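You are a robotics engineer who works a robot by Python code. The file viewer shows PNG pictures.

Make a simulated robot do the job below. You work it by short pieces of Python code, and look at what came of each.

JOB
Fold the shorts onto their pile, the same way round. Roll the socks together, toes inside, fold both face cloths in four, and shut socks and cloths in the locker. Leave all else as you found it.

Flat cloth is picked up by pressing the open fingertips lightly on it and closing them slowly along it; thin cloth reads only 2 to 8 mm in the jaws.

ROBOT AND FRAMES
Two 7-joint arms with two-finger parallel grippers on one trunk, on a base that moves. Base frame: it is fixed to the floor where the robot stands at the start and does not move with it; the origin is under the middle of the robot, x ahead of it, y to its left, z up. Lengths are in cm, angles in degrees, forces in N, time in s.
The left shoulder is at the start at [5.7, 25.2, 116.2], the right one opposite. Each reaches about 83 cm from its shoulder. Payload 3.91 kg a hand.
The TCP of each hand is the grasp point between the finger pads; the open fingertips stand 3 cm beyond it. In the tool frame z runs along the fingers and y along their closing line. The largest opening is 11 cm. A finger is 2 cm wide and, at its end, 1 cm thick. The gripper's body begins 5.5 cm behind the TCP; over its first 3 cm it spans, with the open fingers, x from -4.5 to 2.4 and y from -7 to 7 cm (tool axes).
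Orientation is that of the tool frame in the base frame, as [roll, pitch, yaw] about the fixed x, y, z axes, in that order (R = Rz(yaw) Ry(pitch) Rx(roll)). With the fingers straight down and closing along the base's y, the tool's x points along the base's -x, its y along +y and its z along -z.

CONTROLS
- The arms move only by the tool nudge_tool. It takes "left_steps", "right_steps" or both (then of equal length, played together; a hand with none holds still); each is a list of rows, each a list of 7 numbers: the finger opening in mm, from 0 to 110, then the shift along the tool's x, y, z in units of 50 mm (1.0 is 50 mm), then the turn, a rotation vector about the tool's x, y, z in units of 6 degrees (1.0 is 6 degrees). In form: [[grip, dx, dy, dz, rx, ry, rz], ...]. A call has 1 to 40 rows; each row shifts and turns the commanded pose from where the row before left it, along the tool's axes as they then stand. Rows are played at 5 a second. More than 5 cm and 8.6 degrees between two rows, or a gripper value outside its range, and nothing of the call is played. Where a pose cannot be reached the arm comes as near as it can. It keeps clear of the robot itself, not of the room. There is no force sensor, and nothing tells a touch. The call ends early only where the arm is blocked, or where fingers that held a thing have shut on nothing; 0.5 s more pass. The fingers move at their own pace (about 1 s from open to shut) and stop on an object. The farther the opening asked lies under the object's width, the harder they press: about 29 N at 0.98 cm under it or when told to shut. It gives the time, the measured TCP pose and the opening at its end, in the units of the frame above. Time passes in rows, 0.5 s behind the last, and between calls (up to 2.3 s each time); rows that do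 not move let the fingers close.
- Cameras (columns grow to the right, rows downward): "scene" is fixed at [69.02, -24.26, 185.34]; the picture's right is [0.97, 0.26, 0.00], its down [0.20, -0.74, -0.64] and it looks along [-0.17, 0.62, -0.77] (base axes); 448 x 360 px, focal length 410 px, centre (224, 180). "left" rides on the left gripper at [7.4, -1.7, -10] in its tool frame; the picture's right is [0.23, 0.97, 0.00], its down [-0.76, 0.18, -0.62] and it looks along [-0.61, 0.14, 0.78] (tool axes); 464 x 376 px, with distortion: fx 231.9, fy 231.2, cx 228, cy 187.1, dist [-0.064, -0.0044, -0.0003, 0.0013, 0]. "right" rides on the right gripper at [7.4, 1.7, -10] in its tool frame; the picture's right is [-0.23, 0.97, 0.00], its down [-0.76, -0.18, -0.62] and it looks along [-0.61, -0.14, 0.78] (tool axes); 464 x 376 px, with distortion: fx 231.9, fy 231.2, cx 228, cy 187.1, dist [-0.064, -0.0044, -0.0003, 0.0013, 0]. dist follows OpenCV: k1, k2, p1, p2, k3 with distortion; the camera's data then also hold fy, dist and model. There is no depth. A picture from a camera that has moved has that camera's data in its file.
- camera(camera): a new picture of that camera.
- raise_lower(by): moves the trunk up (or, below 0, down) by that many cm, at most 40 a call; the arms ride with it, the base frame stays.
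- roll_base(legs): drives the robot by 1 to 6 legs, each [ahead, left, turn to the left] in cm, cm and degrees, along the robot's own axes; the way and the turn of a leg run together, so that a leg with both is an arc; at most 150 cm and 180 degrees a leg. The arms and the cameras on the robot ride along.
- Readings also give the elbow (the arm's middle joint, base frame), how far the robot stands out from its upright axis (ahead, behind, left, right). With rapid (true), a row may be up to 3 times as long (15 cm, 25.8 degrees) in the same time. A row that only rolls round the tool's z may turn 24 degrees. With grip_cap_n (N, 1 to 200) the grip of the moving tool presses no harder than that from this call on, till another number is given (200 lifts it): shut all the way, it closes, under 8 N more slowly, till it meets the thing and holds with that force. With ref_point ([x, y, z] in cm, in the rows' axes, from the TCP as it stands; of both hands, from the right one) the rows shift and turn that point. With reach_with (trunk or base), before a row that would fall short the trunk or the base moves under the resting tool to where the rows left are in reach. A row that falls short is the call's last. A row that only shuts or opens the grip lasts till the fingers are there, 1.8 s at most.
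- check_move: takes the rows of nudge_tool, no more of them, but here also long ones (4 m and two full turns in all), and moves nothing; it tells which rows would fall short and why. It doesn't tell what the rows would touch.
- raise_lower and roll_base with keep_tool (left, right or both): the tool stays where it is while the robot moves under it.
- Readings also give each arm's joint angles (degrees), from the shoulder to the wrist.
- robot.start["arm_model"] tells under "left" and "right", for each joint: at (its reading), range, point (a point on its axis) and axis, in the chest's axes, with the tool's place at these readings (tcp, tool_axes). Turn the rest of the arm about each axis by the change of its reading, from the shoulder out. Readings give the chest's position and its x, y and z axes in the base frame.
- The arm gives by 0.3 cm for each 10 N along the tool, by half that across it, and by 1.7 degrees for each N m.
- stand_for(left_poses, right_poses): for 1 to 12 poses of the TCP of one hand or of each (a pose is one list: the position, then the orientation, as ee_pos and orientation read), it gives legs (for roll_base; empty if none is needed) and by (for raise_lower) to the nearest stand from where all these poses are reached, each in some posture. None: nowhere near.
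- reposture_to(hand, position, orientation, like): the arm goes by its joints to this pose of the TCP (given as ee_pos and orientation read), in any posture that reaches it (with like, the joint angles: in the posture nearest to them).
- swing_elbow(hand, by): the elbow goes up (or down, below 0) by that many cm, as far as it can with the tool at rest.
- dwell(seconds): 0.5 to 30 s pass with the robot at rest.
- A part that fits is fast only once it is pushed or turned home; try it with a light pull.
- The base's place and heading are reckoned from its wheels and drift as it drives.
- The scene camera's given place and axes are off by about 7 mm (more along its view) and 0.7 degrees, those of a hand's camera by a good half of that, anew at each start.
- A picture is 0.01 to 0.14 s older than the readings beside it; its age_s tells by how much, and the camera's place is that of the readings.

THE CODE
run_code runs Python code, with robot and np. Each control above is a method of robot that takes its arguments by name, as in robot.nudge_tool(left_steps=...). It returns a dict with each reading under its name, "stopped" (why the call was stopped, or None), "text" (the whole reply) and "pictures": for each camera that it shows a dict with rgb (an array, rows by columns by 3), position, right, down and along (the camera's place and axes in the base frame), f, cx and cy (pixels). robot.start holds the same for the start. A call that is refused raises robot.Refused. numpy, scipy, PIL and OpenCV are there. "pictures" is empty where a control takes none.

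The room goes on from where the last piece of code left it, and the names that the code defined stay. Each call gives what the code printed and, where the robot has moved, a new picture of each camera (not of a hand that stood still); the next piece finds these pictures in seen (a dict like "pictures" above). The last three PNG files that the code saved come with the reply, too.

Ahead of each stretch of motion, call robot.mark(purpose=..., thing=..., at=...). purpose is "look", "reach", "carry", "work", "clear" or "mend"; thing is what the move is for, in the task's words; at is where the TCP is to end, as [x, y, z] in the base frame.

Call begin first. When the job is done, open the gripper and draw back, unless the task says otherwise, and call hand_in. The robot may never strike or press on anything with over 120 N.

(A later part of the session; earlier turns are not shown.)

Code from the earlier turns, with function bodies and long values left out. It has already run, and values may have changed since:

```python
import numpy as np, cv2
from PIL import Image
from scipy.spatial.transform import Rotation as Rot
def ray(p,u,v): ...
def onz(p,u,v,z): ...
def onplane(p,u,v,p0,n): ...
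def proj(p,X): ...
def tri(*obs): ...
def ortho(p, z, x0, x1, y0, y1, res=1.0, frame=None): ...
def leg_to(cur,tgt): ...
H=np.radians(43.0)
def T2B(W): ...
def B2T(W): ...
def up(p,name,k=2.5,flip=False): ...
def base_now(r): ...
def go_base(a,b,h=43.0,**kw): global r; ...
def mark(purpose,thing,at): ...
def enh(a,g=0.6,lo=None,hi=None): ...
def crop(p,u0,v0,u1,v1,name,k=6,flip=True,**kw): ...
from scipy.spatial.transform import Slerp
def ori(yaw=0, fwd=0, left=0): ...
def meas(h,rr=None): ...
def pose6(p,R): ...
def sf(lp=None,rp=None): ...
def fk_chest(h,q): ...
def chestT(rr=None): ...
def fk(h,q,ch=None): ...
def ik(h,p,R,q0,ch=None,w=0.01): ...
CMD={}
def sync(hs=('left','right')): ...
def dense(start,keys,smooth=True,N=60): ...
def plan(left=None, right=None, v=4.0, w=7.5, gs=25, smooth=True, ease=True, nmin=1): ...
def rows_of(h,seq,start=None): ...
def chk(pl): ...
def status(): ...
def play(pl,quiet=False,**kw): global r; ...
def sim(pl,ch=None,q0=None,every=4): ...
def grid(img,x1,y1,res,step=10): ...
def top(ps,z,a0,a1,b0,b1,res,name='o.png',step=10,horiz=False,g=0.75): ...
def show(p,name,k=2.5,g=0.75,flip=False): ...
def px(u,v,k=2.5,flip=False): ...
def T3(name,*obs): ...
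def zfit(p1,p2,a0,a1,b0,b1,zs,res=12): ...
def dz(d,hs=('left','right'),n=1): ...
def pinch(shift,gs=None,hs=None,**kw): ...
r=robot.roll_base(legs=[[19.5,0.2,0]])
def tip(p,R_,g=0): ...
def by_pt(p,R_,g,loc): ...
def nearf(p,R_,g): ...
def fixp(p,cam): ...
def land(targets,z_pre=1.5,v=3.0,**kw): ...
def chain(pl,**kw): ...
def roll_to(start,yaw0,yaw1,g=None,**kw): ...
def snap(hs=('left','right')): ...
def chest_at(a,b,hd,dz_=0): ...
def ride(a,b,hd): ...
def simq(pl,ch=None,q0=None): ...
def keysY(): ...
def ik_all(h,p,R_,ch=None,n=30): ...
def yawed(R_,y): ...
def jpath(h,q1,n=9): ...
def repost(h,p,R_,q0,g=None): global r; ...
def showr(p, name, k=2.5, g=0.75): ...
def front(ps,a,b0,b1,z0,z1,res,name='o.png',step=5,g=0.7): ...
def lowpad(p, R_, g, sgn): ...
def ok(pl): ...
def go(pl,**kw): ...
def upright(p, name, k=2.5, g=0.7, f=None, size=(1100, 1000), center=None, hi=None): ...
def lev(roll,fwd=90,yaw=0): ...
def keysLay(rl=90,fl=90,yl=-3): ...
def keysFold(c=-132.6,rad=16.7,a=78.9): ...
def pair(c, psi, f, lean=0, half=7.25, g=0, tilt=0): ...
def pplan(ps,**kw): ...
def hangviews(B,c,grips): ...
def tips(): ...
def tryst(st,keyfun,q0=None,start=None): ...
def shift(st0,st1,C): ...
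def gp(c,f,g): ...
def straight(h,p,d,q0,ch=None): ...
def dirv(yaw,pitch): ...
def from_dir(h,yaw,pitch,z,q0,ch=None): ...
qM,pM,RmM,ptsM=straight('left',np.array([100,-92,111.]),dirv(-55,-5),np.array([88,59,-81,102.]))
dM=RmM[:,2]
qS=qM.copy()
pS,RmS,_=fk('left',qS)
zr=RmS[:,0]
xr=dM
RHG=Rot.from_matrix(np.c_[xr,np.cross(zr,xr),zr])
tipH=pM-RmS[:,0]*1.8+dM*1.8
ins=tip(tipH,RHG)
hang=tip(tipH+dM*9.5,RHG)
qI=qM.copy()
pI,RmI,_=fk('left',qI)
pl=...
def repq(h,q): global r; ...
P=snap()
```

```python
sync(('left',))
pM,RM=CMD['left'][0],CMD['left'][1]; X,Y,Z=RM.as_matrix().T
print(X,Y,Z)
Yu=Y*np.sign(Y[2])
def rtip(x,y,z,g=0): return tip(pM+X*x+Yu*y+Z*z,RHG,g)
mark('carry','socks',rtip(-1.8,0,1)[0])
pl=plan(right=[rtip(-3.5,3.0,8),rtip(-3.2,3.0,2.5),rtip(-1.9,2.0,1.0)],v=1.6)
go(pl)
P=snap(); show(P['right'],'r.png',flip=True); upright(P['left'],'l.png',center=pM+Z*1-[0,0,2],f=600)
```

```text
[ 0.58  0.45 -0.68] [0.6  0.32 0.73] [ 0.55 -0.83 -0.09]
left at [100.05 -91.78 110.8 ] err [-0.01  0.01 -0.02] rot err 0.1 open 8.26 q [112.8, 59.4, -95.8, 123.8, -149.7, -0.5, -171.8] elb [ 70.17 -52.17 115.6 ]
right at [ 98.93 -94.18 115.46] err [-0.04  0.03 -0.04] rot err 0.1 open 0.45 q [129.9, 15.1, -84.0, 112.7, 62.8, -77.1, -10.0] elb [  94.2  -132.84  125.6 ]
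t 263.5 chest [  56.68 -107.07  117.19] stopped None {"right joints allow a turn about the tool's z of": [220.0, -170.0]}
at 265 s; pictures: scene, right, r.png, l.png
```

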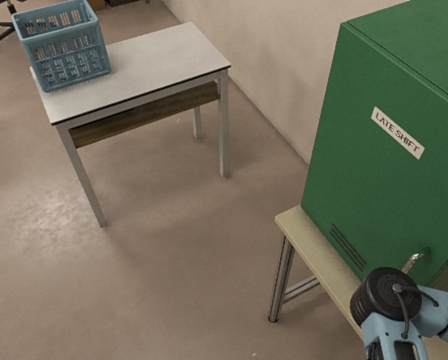

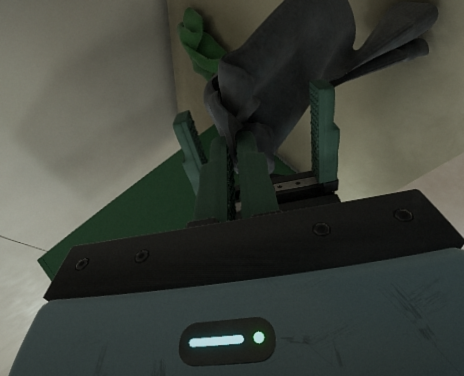

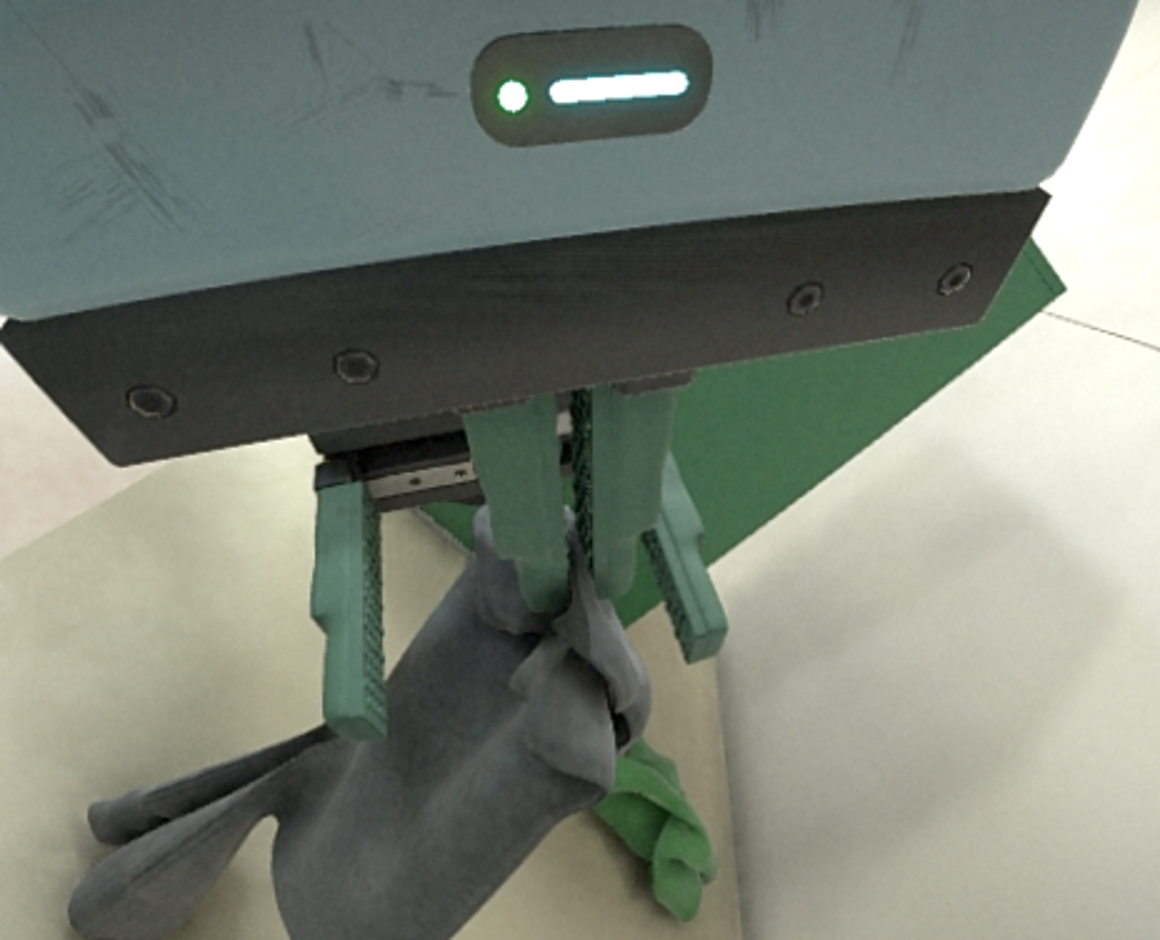

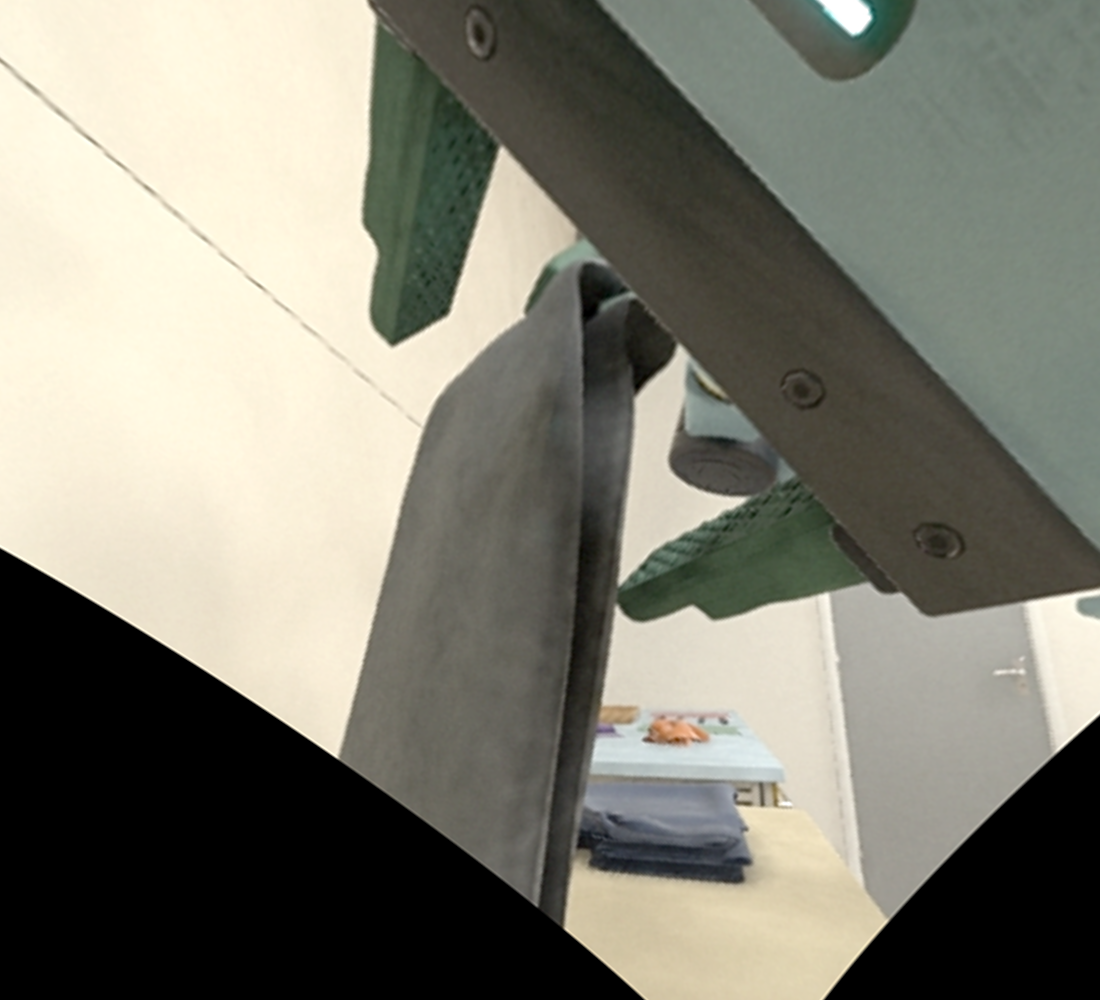

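```python
n=7
pl={'left':[(pM,RM,float(g)) for g in [70,56,42,30,18,6,0]],'right':[rtip(-1.9,y,1.0) for y in [1.8,1.5,1.1,0.7,0.35,0.1,0]]}
play(pl)
P=snap(); show(P['right'],'r.png',flip=True); upright(P['left'],'l.png',center=pM+Z*1-[0,0,2],f=600)
```

```text
left at [ 99.94 -91.9  110.69] err [-0.12 -0.11 -0.13] rot err 0.4 open 0.62 q [111.1, 59.4, -94.3, 123.9, -150.2, -0.3, -172.3] elb [ 70.16 -52.15 115.11]
right at [ 97.89 -94.82 114.25] err [0.13 0.02 0.21] rot err 0.6 open 0.48 q [128.9, 15.9, -84.7, 116.4, 60.6, -77.9, -6.9] elb [  94.37 -133.4   125.  ]
t 266.5 chest [  56.68 -107.07  117.19] stopped None {"left joints allow a turn about the tool's z of": [10.0, -360.0], "right joints allow a turn about the tool's z of": [210.0, -180.0]}
at 268 s; pictures: scene, right, left, r.png, l.png
```

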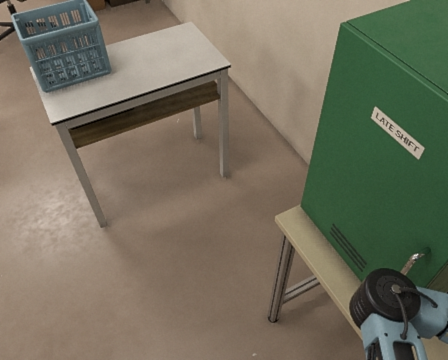

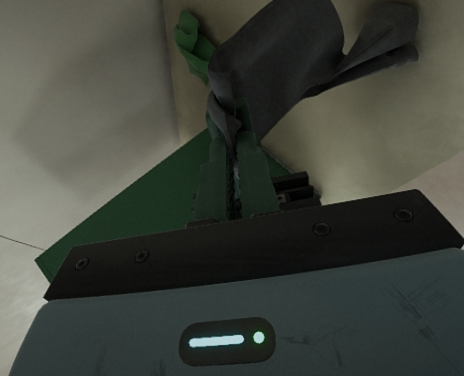

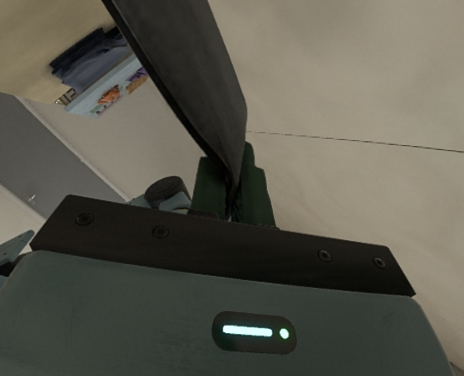

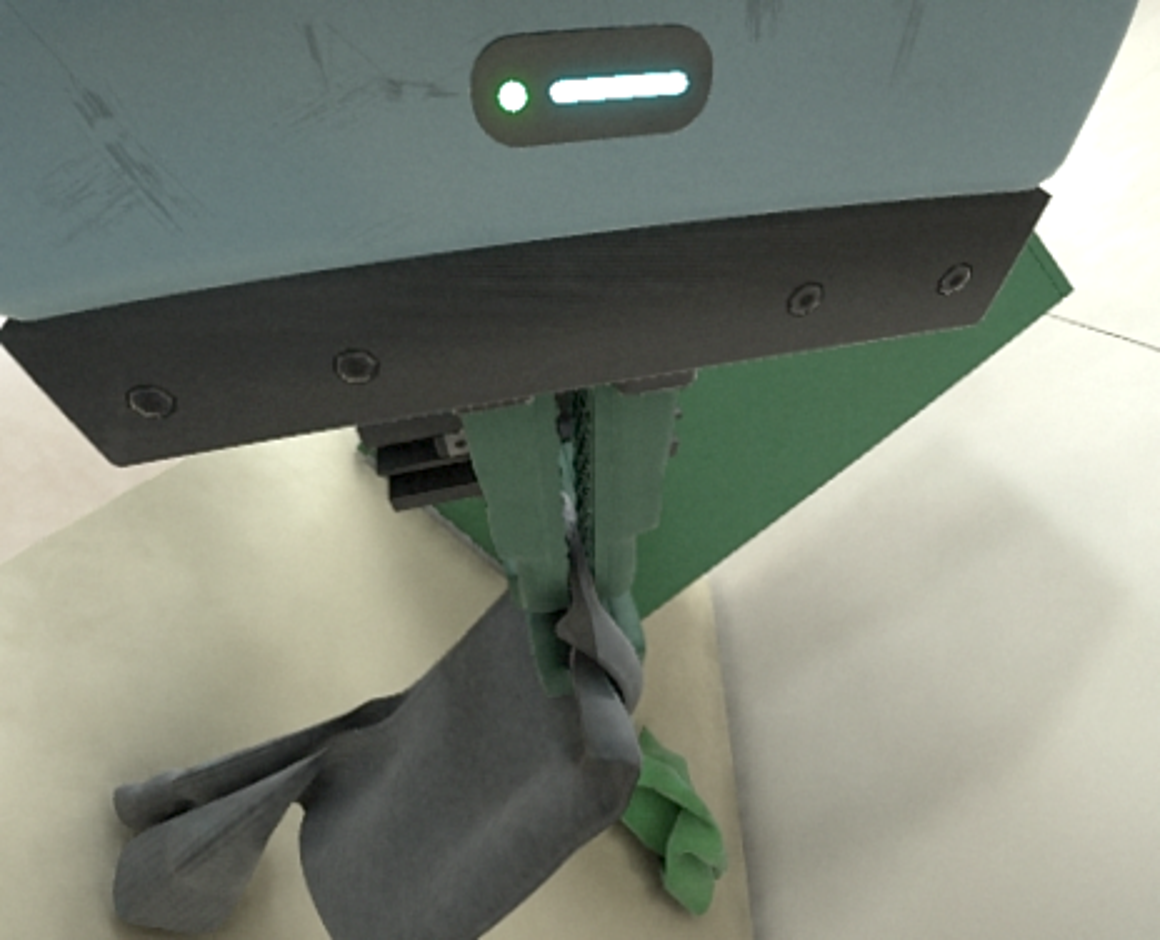

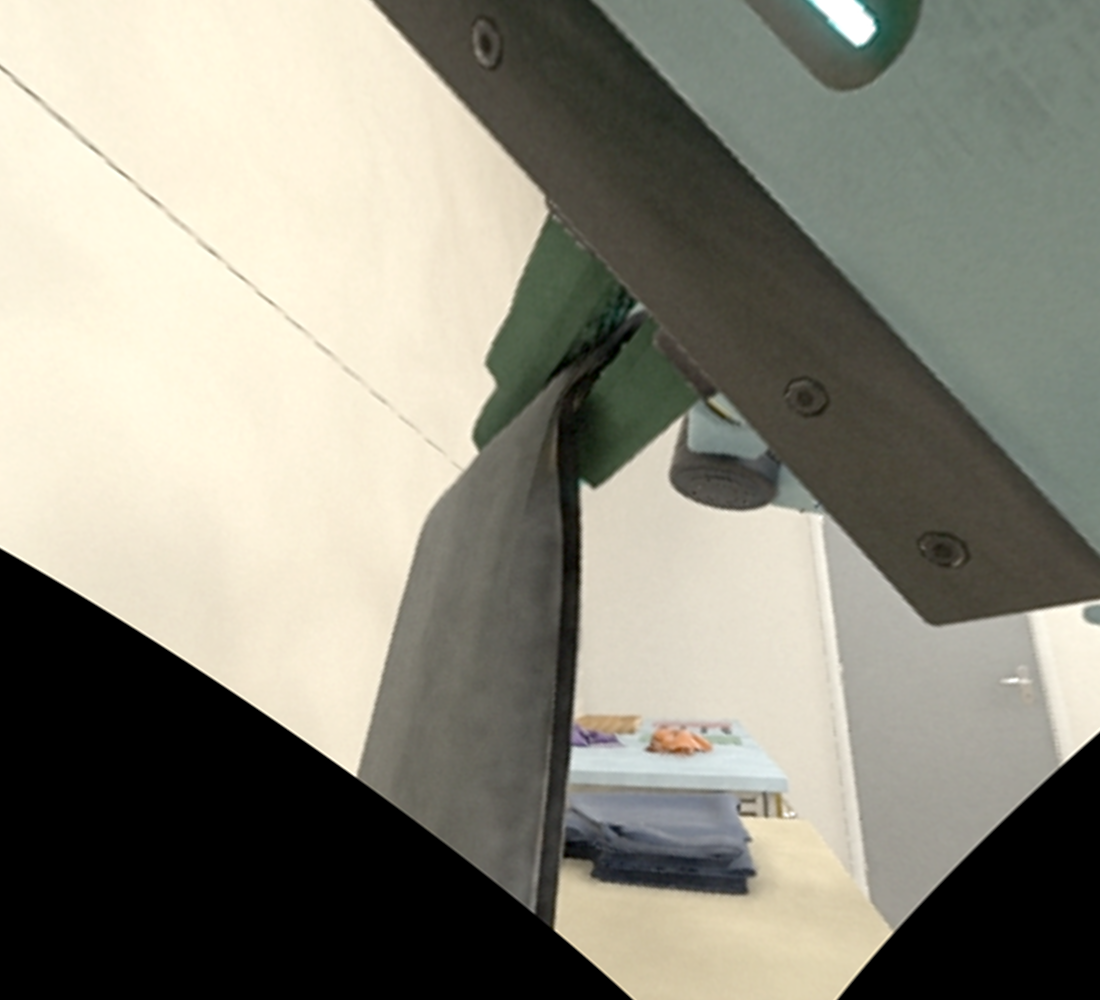

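```python
mark('clear','socks',rtip(-12,0,6)[0])
RW=Rot.from_rotvec(Z*np.radians(12))*RHG
print(RW.as_matrix().round(2))
pl={'right':[rtip(-1.95,0,1.0,14),rtip(-2.2,0,1.0,28)]}
pW=pM+Z*6-RW.apply([0,0,15])
pl=chain(pl,right=[rtip(-5,0,1.5,45),(pW,RW,60)])
sim(pl,every=3)
go(pl)
P=snap(); show(P['right'],'r.png',flip=True); V=upright(P['right'],'l.png',center=pM+Z*2-[0,0,10],f=600)
o=robot.check_move(left_steps=[[0,0,0,0,0,0,-4.0]]*27); print(o['text'])
```

```text
[[ 0.55 -0.46  0.69]
 [-0.83 -0.22  0.51]
 [-0.08 -0.86 -0.51]]
right 0 [ 97.73 -94.87 114.07] [129.  16. -85. 116.  61. -78.  -7.] e 0.0 0.0 elb [  94.37 -133.34  125.03]
right 3 [  94.15 -100.8   117.53] [132.  25. -81. 132.  60. -82.  -1.] e 0.0 0.0 elb [  93.14 -138.74  126.67]
right 4 [  92.92 -104.44  117.89] [132.  31. -80. 141.  56. -84.   2.] e 0.0 0.0 elb [  92.25 -142.32  126.25]
left at [100.08 -91.77 110.77] err [ 0.02  0.02 -0.05] rot err 0.4 open 0.59 q [112.0, 59.4, -94.8, 123.8, -149.9, -0.3, -172.0] elb [ 70.25 -52.25 115.21]
right at [  92.84 -104.4   117.82] err [-0.08  0.05 -0.07] rot err 0.3 open 5.96 q [133.4, 31.5, -80.6, 141.0, 55.6, -83.2, 2.5] elb [  92.16 -142.4   126.5 ]
t 271.3 chest [  56.72 -107.02  117.06] stopped None {"right joints allow a turn about the tool's z of": [190.0, -190.0]}
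every row is in reach
at 274 s; pictures: scene, right, r.png, l.png
```

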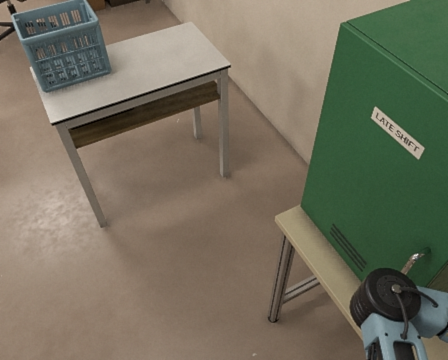

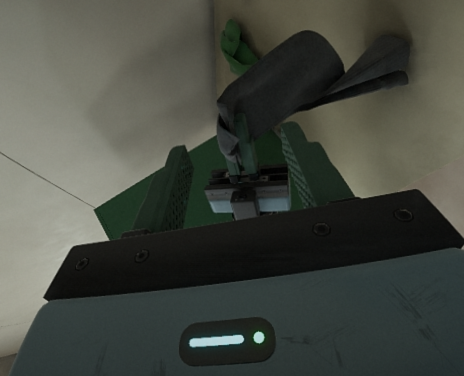

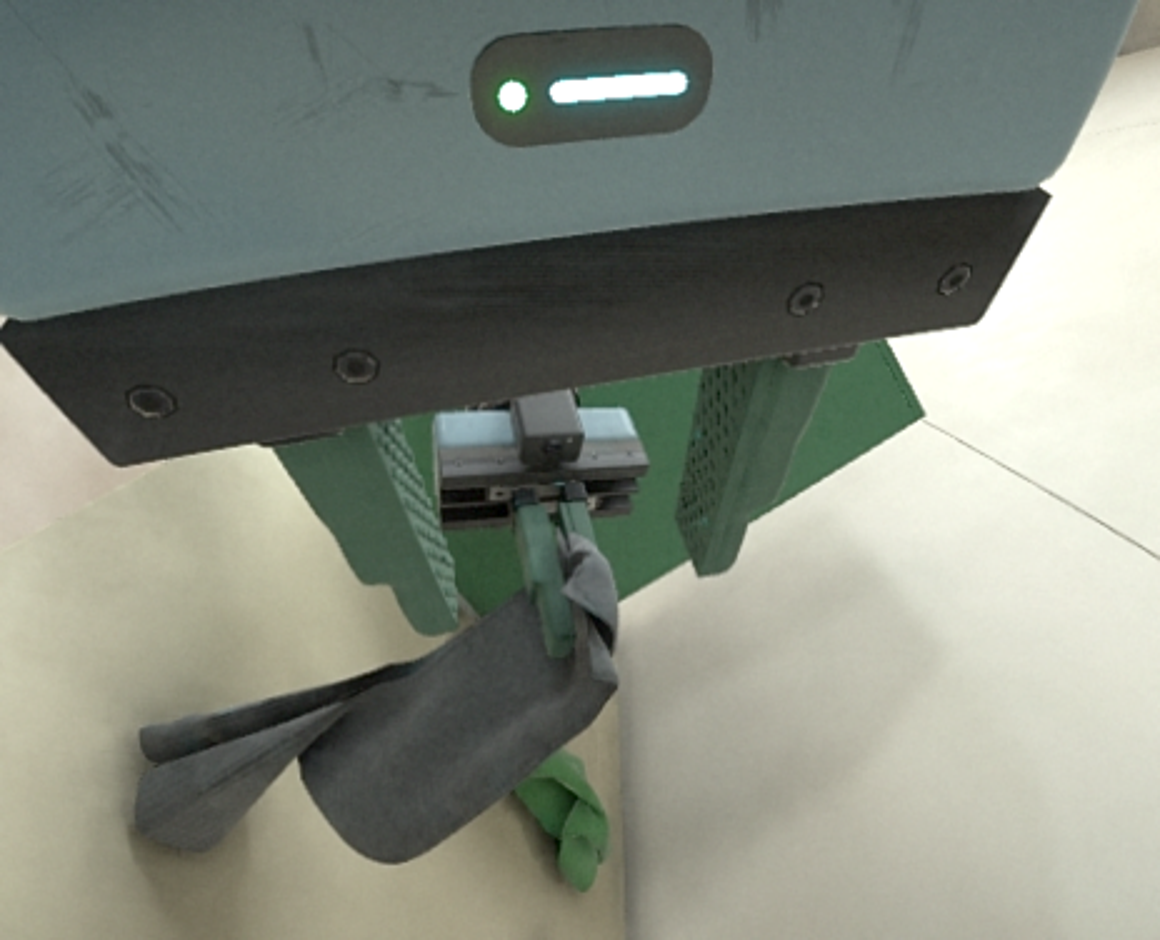

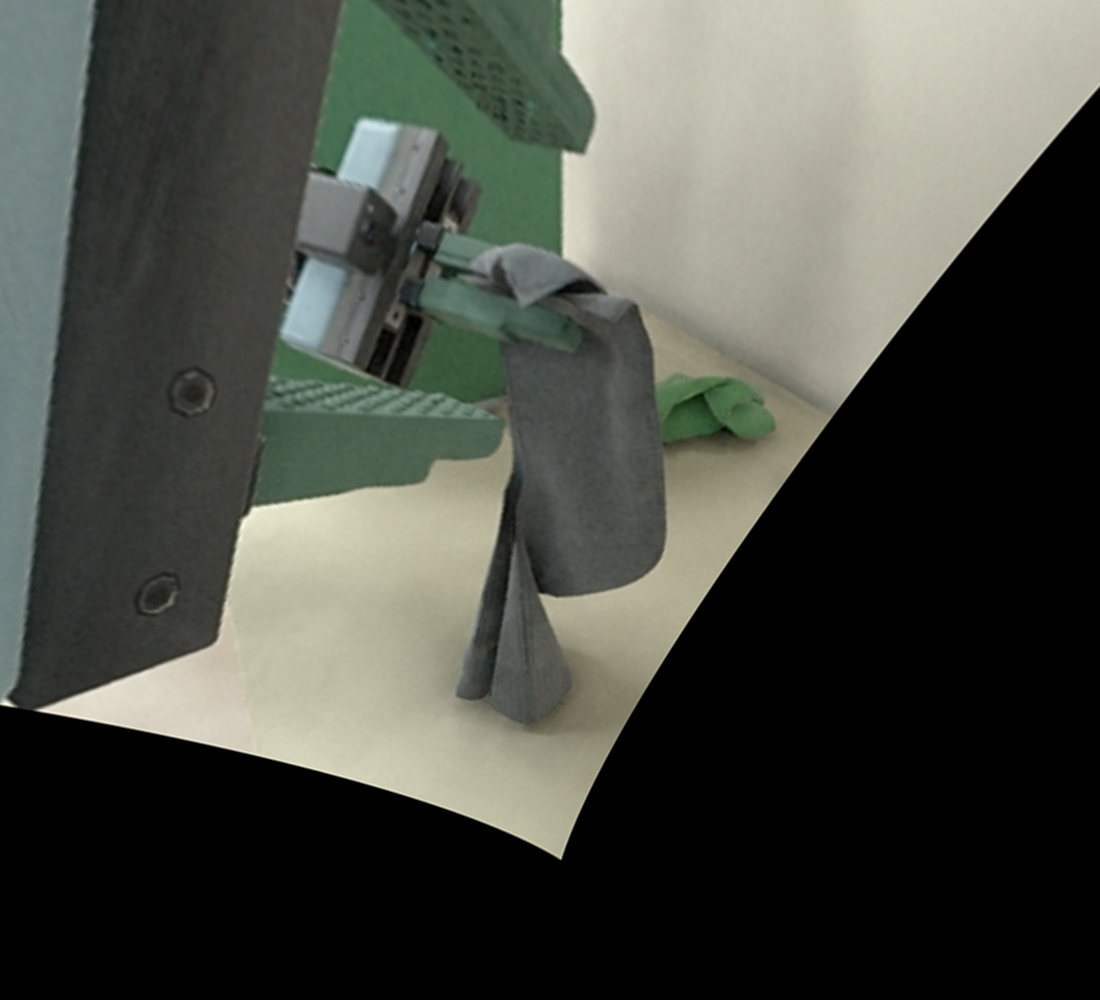

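```python
def planeview(p,off=0.0,s0=-14,s1=14,z0=78,z1=120,res=22,name='o.png',org=None,d=None):
    org=CMD['left'][0] if org is None else org; d=CMD['left'][1].apply([0,0,1]) if d is None else d
    dh=np.array([d[0],d[1],0]); dh/=np.linalg.norm(dh); nn=np.array([-dh[1],dh[0],0])
    # rows: z ; columns: s growing to the right
    fr=lambda W:T2B(np.array([org[0],org[1],0])+nn*off+(-W[:,1:2])*dh+W[:,0:1]*np.array([0,0,1.]))
    im=grid(enh(ortho(p,0,z0,z1,-s1,-s0,res,fr),g=0.6,lo=0,hi=np.percentile(p['rgb'],95)),z1,-s0,res,2)
    Image.fromarray(im).save(name)
planeview(P['right'],0.8)
```

```text
at 274 s; pictures: o.png
```

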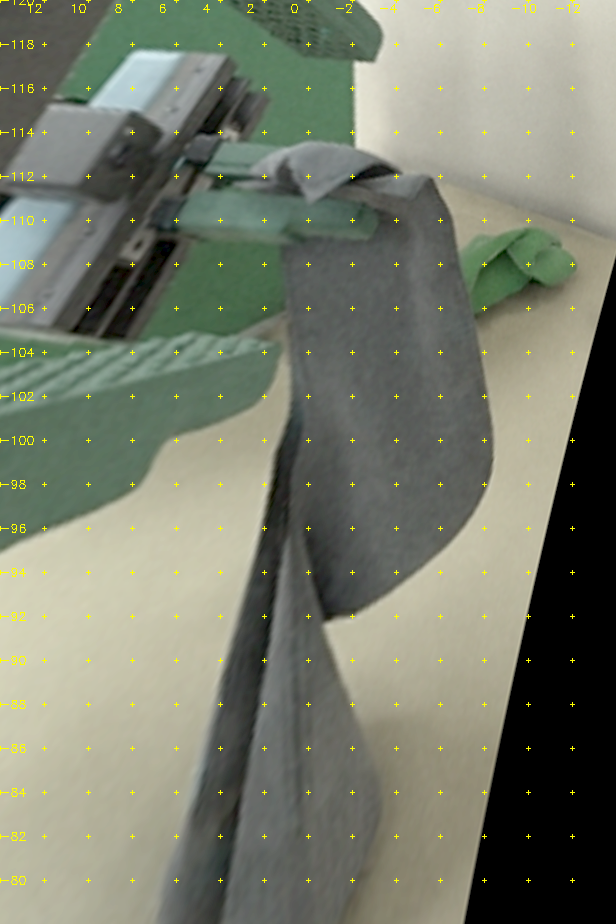

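```python
def spin(deg,step=18,ease=True):
    p,R_,g=CMD['left']; n=int(np.ceil(abs(deg)/step))+1
    st=np.r_[0.5,np.ones(n-2),0.5]; st=np.cumsum(st)/st.sum()*deg
    return {'left':[(p,R_*Rot.from_euler('z',-a_,degrees=True),g) for a_ in st]}
mark('work','socks',pM)
go(spin(250))
P=snap(); V=upright(P['right'],'l.png',center=pM+Z*2-[0,0,10],f=600); planeview(P['right'],-1.5)
```

```text
left at [ 99.97 -91.83 110.84] err [-0.09 -0.04  0.02] rot err 0.4 open 0.56 q [112.2, 59.5, -94.9, 124.2, -26.1, -0.2, -45.8] elb [ 70.18 -52.18 115.31]
right at [  92.89 -104.38  117.85] err [-0.04  0.06 -0.04] rot err 0.2 open 5.96 q [133.2, 31.4, -80.4, 140.7, 55.8, -83.3, 2.3] elb [  92.21 -142.32  126.51]
t 279.0 chest [  56.71 -107.09  117.06] stopped None {"left joints allow a turn about the tool's z of": [260.0, -360.0]}
at 280 s; pictures: scene, left, l.png, o.png
```

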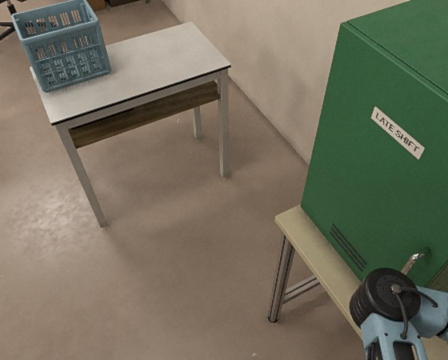

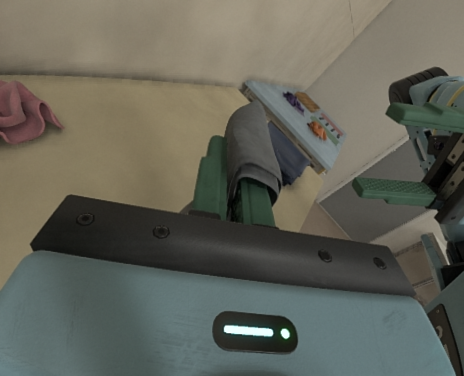

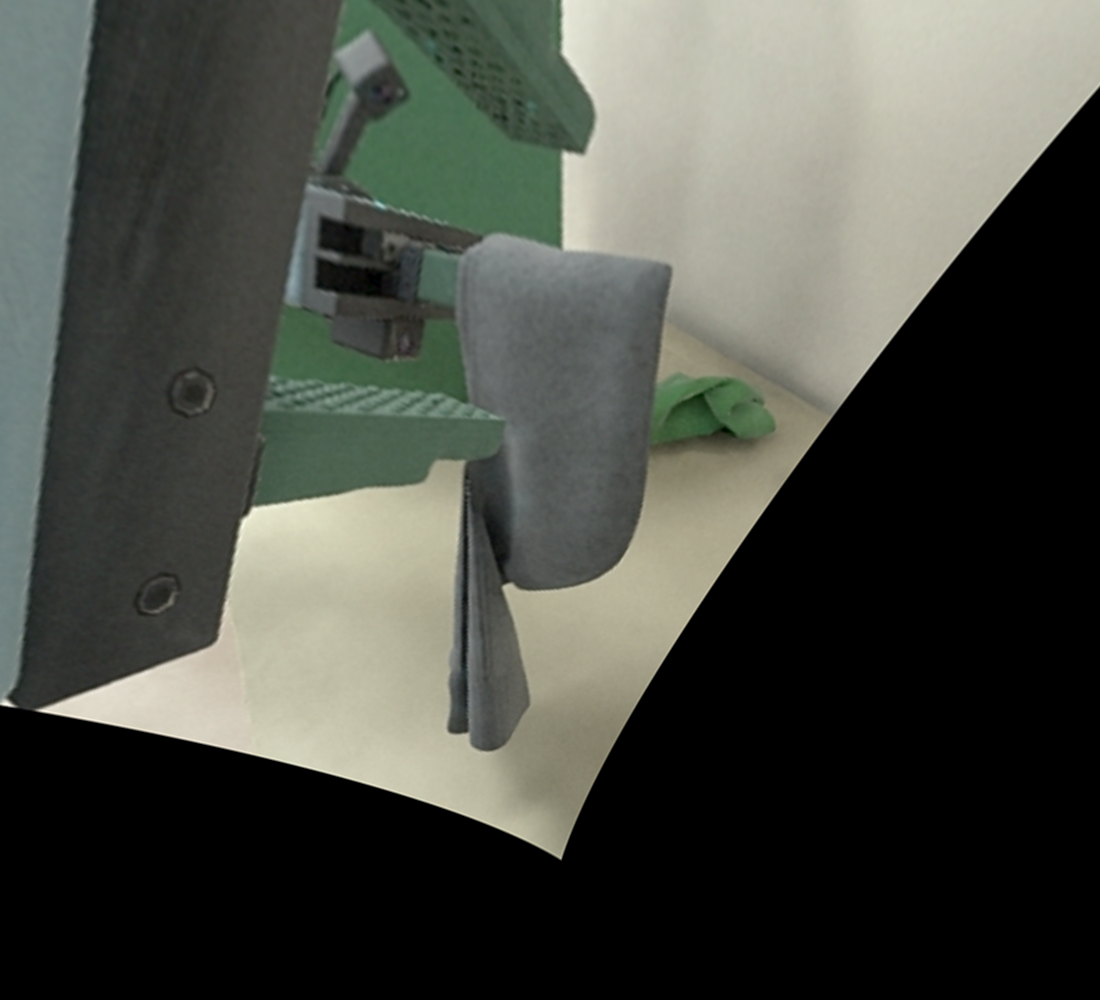

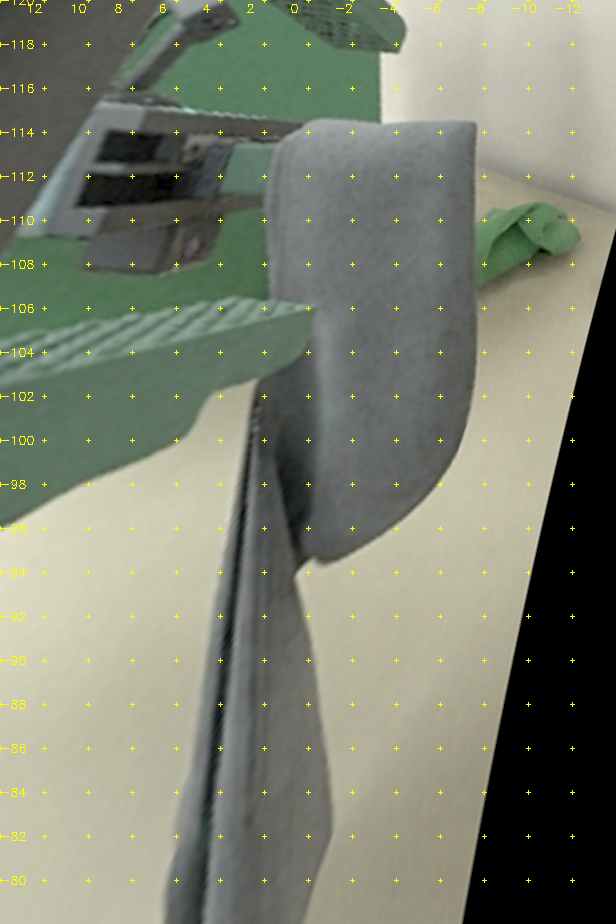

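```python
go(spin(220))
P=snap(); V=upright(P['right'],'l.png',center=pM+Z*2-[0,0,10],f=600); show(P['left'],'r.png')
```

```text
left at [100.02 -91.85 110.81] err [-0.04 -0.06 -0.01] rot err 0.2 open 0.53 q [113.2, 59.4, -96.0, 124.0, 83.2, 0.4, 65.4] elb [ 70.22 -52.26 115.59]
right at [  92.89 -104.39  117.86] err [-0.04  0.05 -0.03] rot err 0.2 open 5.96 q [133.2, 31.4, -80.4, 140.7, 55.7, -83.3, 2.3] elb [  92.21 -142.32  126.51]
t 284.0 chest [  56.7  -107.1   117.07] stopped None {"left joints allow a turn about the tool's z of": [360.0, -180.0]}
at 285 s; pictures: scene, left, l.png, r.png
```

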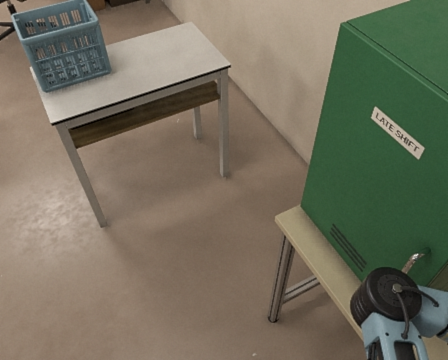

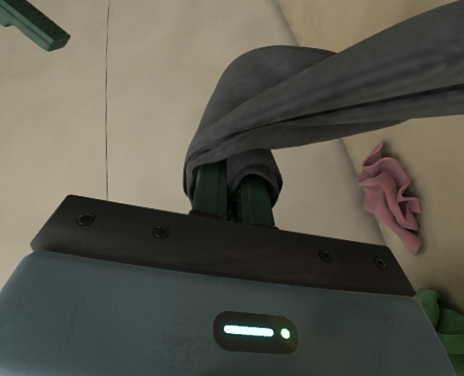

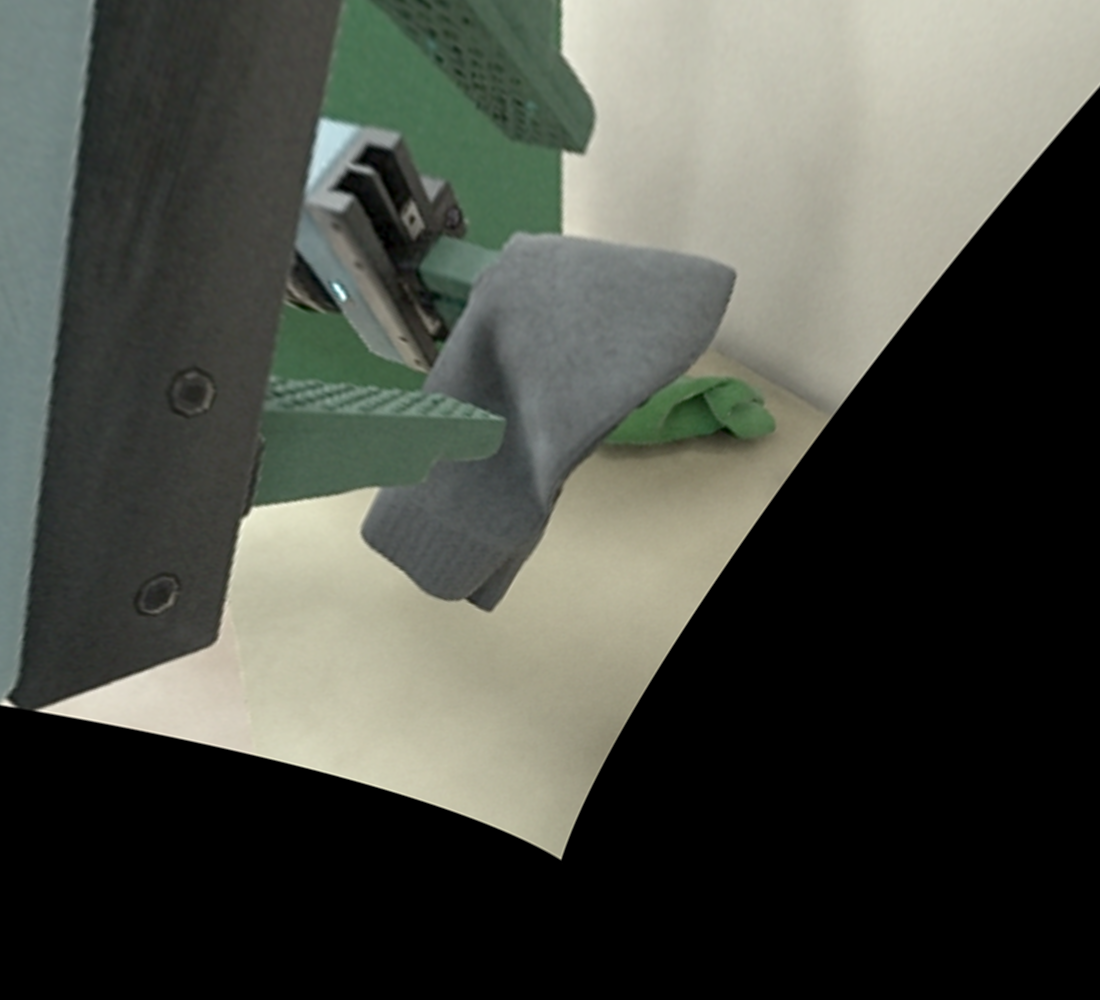

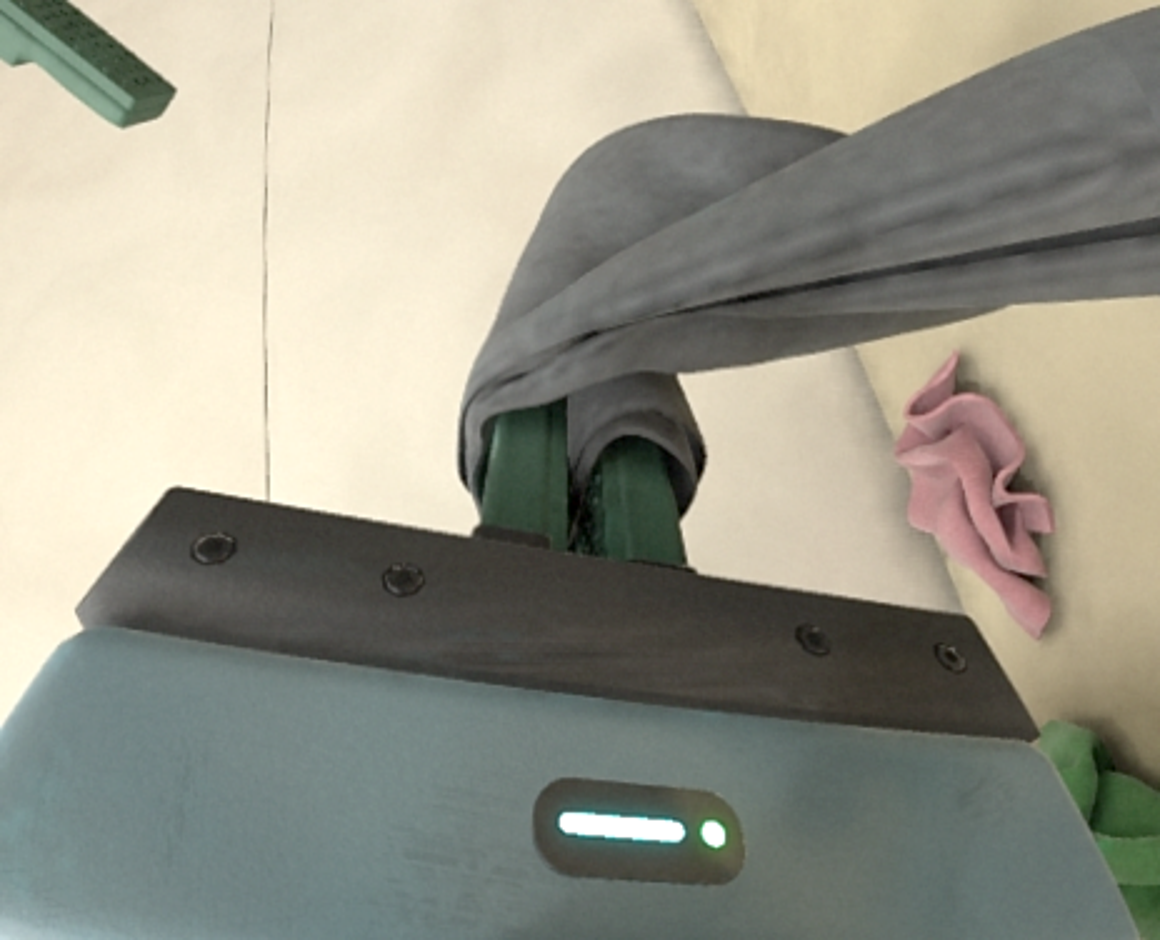

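```python
q0=np.array(r['left_joint angles'])
for pit,z in [(-28,106),(-30,104),(-30,108),(-33,104)]:
    qq,pp,Rm,pts=straight('left',np.array([99,-91,z],float),dirv(-58,pit),q0)
    print(np.round(qq[:4]),pp,'yaw %.0f pitch %.0f'%(np.degrees(np.arctan2(Rm[1,2],Rm[0,2])),np.degrees(np.arcsin(Rm[2,2]))),'x',Rm[:,0],'elb',pts[3])
    qq,pp,Rm,pts=from_dir('left',-56,pit,z,q0)
    print('  ',np.round(qq[:4]),pp,'yaw %.0f pitch %.0f'%(np.degrees(np.arctan2(Rm[1,2],Rm[0,2])),np.degrees(np.arcsin(Rm[2,2]))),'x',Rm[:,0],'elb',pts[3])
planeview(P['right'],-2.0)
```

```text
[ 150.   48. -137.  125.] [ 98.97 -91.05 105.98] yaw -56 pitch -28 x [0.86 0.48 0.16] elb [ 71.85 -55.92 128.61]
   [ 145.   38. -131.  115.] [103.89 -95.   105.99] yaw -56 pitch -28 x [0.87 0.44 0.23] elb [ 76.75 -59.91 128.64]
[ 149.   46. -138.  124.] [ 98.98 -91.03 103.98] yaw -57 pitch -30 x [0.87 0.47 0.14] elb [ 72.73 -56.37 128.3 ]
   [ 144.   37. -133.  114.] [103.7  -94.32 103.99] yaw -56 pitch -30 x [0.87 0.45 0.21] elb [ 77.01 -59.94 128.23]
[ 157.   45. -140.  125.] [ 98.94 -91.09 107.94] yaw -55 pitch -29 x [0.86 0.45 0.24] elb [ 71.21 -57.04 131.46]
   [ 151.   33. -134.  115.] [103.47 -96.74 107.99] yaw -56 pitch -30 x [0.87 0.37 0.32] elb [ 76.79 -62.13 131.89]
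[ 153.   43. -141.  124.] [ 98.97 -91.04 103.97] yaw -56 pitch -33 x [0.88 0.45 0.18] elb [ 73.03 -57.61 130.26]
   [ 148.   34. -136.  115.] [103.33 -95.   103.99] yaw -56 pitch -33 x [0.88 0.4  0.25] elb [ 77.38 -61.6  130.31]
at 285 s; pictures: o.png
```

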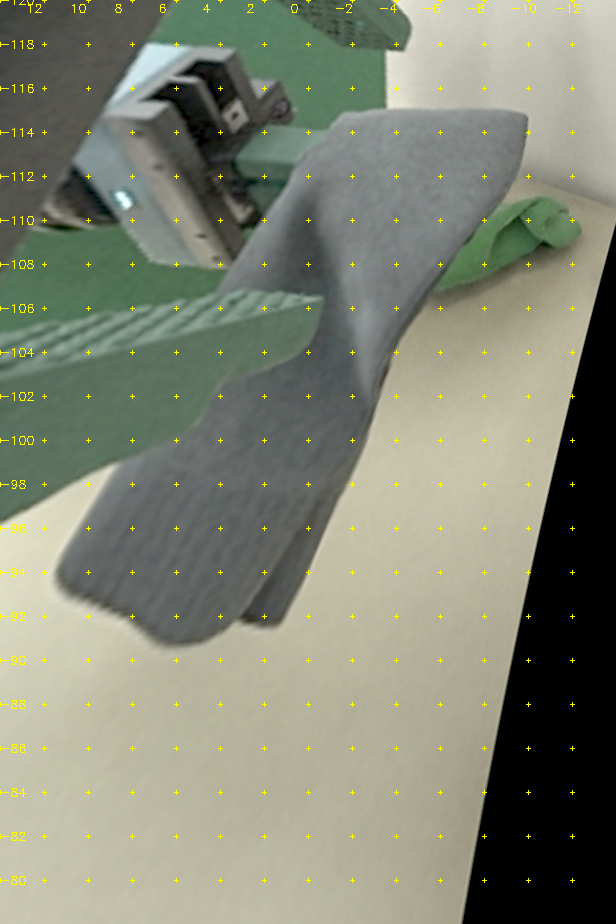

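```python
p0,R0,_=CMD['left']; Z0=R0.apply([0,0,1]); nH=np.cross([0,0,1.],Z0); nH/=np.linalg.norm(nH)   # horizontal, +u
def mand(dp,sp,p): return (np.array(p,float),Rot.from_rotvec(nH*np.radians(dp))*R0*Rot.from_euler('z',-sp,degrees=True),0)
print(mand(30,0,p0)[1].apply([0,0,1]))
for dp,pe,sp in [(30,(98.5,-90.5,101),165),(30,(98.5,-90.5,101),175),(33,(98,-90,100),160),(25,(99,-91,102),175)]:
    pe=np.array(pe,float)
    seq=[mand(dp*f_,8*f_,p0+(pe-p0)*f_) for f_ in [0.1,0.3,0.5,0.7,0.9,1]]+[mand(dp,s_,pe) for s_ in np.linspace(8,sp,11)[1:]]
    print(dp,pe,sp,simq({'left':seq})); chk({'left':seq})
```

```text
[ 0.45 -0.68 -0.57]
30 [ 98.5 -90.5 101. ] 165 {'left': (array([0.1, 0.5]), 12, array([ 150.,   42., -143.,  124.,  158.,    1.,  170.]), array([20., 65.,  3., 20.,  6., 87.,  2.]))}
16 rows: left hand would fall short: row 16 (row 16: joint 6, 7 at its end (1 is at the shoulder); short by 0.2 cm and 17.0 degrees; another posture of the arm reaches the last pose; with reach_with the robot looks for a place from which the rows are in reach)
30 [ 98.5 -90.5 101. ] 175 {'left': (array([0.5, 3.2]), 15, array([ 146.,   46., -140.,  123.,  162.,   -0.,  170.]), array([20., 65.,  4., 20.,  2., 76.,  2.]))}
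16 rows: every row is in reach
33 [ 98. -90. 100.] 160 {'left': (array([0.1, 0.8]), 15, array([ 151.,   41., -145.,  123.,  153.,   -0.,  170.]), array([19., 64.,  2., 19., 11., 84.,  2.]))}
16 rows: left hand would fall short: row 16 (row 16: joint 6, 7 at its end (1 is at the shoulder); short by 0.1 cm and 14.0 degrees; another posture of the arm reaches the last pose; with reach_with the robot looks for a place from which the rows are in reach)
25 [ 99. -91. 102.] 175 {'left': (array([0.2, 1.4]), 15, array([ 143.,   48., -136.,  123.,  162.,    1.,  170.]), array([24., 69.,  8., 20.,  2., 83.,  2.]))}
16 rows: every row is in reach
at 285 s; pictures: scene
```

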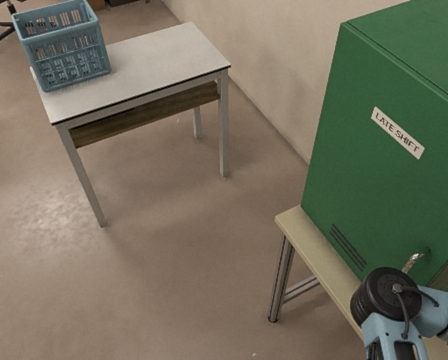

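```python
pe=np.array([98.5,-90.5,101.5])
Ze=mand(30,0,pe)[1].apply([0,0,1]); upv=np.cross(Ze,nH); print(Ze,upv)
def rphi(phi,Z_=None,n_=None):
    Z_=Ze if Z_ is None else Z_; n_=nH if n_ is None else n_; up_=np.cross(Z_,n_)
    zr=-up_*np.cos(np.radians(phi))+n_*np.sin(np.radians(phi)); return Rot.from_matrix(np.c_[Z_,np.cross(zr,Z_),zr])
Rw=rphi(85); pw=pe+Ze*6-Rw.apply([0,0,12])
pl=plan(left=[mand(30,12,pe)],right=[(pw,Rw,80)],v=2.2,w=4.5)
sim(pl,every=3)
go(pl)
P=snap(); V=upright(P['right'],'l.png',center=pe+Ze*2-[0,0,5],f=600); planeview(P['right'],-2.0)
```

```text
[ 0.45 -0.68 -0.57] [ 0.32 -0.48  0.82]
left 0 [ 99.97 -91.72 110.3 ] [115.  59. -98. 124.  84.  -1.  66.] e 0.0 0.1 elb [ 70.18 -52.21 116.01]
left 3 [ 99.45 -91.29 107.2 ] [114.  60. -97. 125.  80. -11.  73.] e 0.0 0.0 elb [ 70.14 -52.19 115.91]
left 6 [ 98.93 -90.86 104.09] [116.  58. -99. 125.  81. -20.  77.] e 0.0 0.0 elb [ 70.75 -52.51 116.35]
left 9 [ 98.5 -90.5 101.5] [ 117.   57. -101.  124.   83.  -27.   79.] e 0.0 0.0 elb [ 71.66 -53.02 116.73]
right 0 [  92.85 -104.29  116.84] [131.  31. -82. 142.  52. -84.   5.] e 0.0 0.1 elb [  92.51 -142.2   125.53]
right 3 [  92.38 -103.36  110.51] [119.  26. -90. 142.  28. -87.  18.] e 2.4 3.2 elb [  94.61 -139.2   119.1 ]
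right 6 [  91.92 -102.44  104.18] [ 104.   25. -103.  142.   -9.  -90.   30.] e 1.7 1.3 elb [  94.26 -138.39  109.76]
right 9 [  91.54 -101.67   98.91] [  94.   25. -111.  138.  -30.  -90.   40.] e 0.0 0.0 elb [  92.56 -138.76  104.28]
CHECK right hand would fall short: row 2, 3, 4, 5, 6, 7, 8, 9, 10 (row 2: joint 4 at its end (1 is at the shoulder); short by 0.6 cm and 1.0 degrees; another posture of the arm reaches the last pose; with reach_with the robot looks for a place from which the rows are in reach)
Traceback (most recent call last):
  File "code113", line 9, in <module>
    go(pl)
    ~~^^^^
  File "code58", line 9, in go
    if not ok(pl): raise RuntimeError('not in reach')
                   ^^^^^^^^^^^^^^^^^^^^^^^^^^^^^^^^^^
RuntimeError: not in reach
at 285 s; pictures: scene
```

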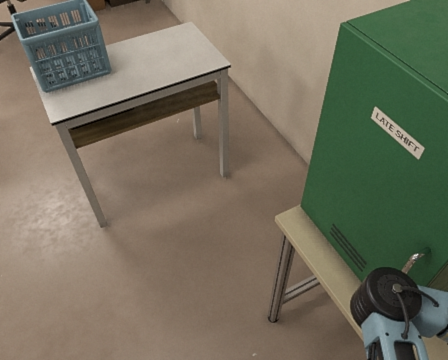

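```python
pe=np.array([103.0,-93.5,101.5])
pw=pe+Ze*6-Rw.apply([0,0,11.5])
pl=plan(left=[mand(30,12,pe)],right=[(pw,Rw,80)],v=2.2,w=4.5)
sim(pl,every=3)
go(pl)
P=snap(); V=upright(P['right'],'l.png',center=pe+Ze*2-[0,0,5],f=600); planeview(P['right'],-2.0)
```

```text
left 0 [100.22 -91.88 110.3 ] [114.  59. -97. 124.  84.  -1.  66.] e 0.0 0.0 elb [ 70.45 -52.35 115.91]
left 3 [101.2  -92.45 107.2 ] [113.  56. -95. 121.  79. -12.  74.] e 0.0 0.0 elb [ 72.   -53.23 115.58]
left 6 [102.18 -93.02 104.09] [115.  52. -97. 118.  81. -21.  78.] e 0.0 0.0 elb [ 74.09 -54.57 116.14]
left 9 [103.  -93.5 101.5] [116.  47. -99. 114.  85. -27.  79.] e 0.0 0.0 elb [ 76.05 -56.07 116.61]
right 0 [  93.12 -104.44  116.83] [131.  32. -82. 142.  52. -83.   5.] e 0.0 0.0 elb [  92.44 -142.52  125.39]
right 3 [  94.29 -104.42  110.49] [118.  32. -89. 142.  26. -81.  15.] e 1.9 2.3 elb [  93.83 -142.25  118.1 ]
right 6 [  95.46 -104.4   104.16] [100.  35. -98. 142.  -8. -79.  26.] e 0.7 0.3 elb [  92.33 -144.06  108.86]
right 9 [  96.44 -104.38   98.87] [  89.   36. -102.  136.  -30.  -75.   37.] e 0.0 0.0 elb [  90.11 -144.92  103.52]
CHECK right hand would fall short: row 3, 4, 5, 6, 7, 8, 9, 10 (row 3: joint 4 at its end (1 is at the shoulder); short by 2.2 cm and 4.0 degrees; another posture of the arm reaches the last pose; with reach_with the robot looks for a place from which the rows are in reach)
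Traceback (most recent call last):
  File "code114", line 5, in <module>
    go(pl)
    ~~^^^^
  File "code58", line 9, in go
    if not ok(pl): raise RuntimeError('not in reach')
                   ^^^^^^^^^^^^^^^^^^^^^^^^^^^^^^^^^^
RuntimeError: not in reach
at 285 s; pictures: scene
```

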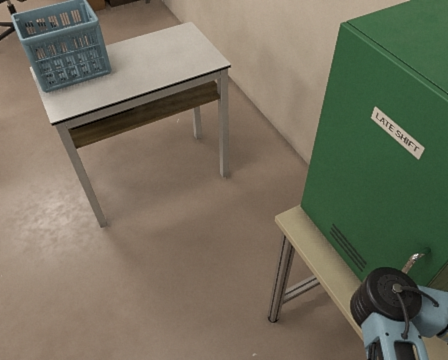

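```python
Rmid=Slerp([0,1],Rot.concatenate([CMD['right'][1],Rw]))(0.35); pmid=(CMD['right'][0]+pw)/2+nH*2.5+[0,0.5,0]
pl=plan(left=[mand(15,6,(p0+pe)/2),mand(30,12,pe)],right=[(pmid,Rmid,75),(pw,Rw,80)],v=2.2,w=4.5)
sim({'right':pl['right']},every=2)
go(pl)
P=snap(); V=upright(P['right'],'l.png',center=pe+Ze*2-[0,0,5],f=600); planeview(P['right'],-2.0)
```

```text
right 0 [  93.47 -104.1   117.06] [132.  31. -82. 141.  53. -83.   3.] e 0.0 0.0 elb [  92.46 -142.26  125.64]
right 2 [  95.47 -103.06  113.51] [125.  31. -87. 140.  39. -81.   8.] e 0.0 0.0 elb [  93.45 -142.03  121.9 ]
right 4 [  96.7  -102.56  109.53] [117.  32. -91. 140.  24. -79.  13.] e 0.0 0.0 elb [  93.88 -142.15  117.6 ]
right 6 [  96.77 -102.65  106.13] [108.  32. -95. 140.   8. -79.  19.] e 0.0 0.0 elb [  93.59 -142.61  112.99]
right 8 [  96.71 -103.17  102.95] [100.  34. -99. 139.  -9. -78.  26.] e 0.0 0.0 elb [  92.46 -143.5   108.49]
right 10 [  96.52 -104.09   99.7 ] [  91.   35. -102.  137.  -26.  -76.   35.] e 0.0 0.0 elb [  90.67 -144.62  104.5 ]
right 11 [  96.44 -104.38   98.87] [  89.   36. -102.  136.  -30.  -75.   37.] e 0.0 0.0 elb [  90.15 -144.9   103.59]
left at [103.02 -93.55 101.53] err [ 0.02 -0.05  0.03] rot err 0.3 open 0.53 q [112.5, 47.6, -94.5, 114.5, 82.7, -30.3, 79.1] elb [ 75.98 -55.95 115.19]
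right at [  96.39 -104.34   98.88] err [-0.05  0.04  0.01] rot err 0.2 open 7.95 q [89.4, 35.6, -102.3, 136.1, -29.9, -75.8, 37.2] elb [  90.17 -144.8   103.49]
t 288.3 chest [  56.73 -107.08  117.  ] stopped None {"left joints allow a turn about the tool's z of": [250.0, -90.0], "right joints allow a turn about the tool's z of": [230.0, -260.0]}
at 290 s; pictures: scene, right, left, l.png, o.png
```

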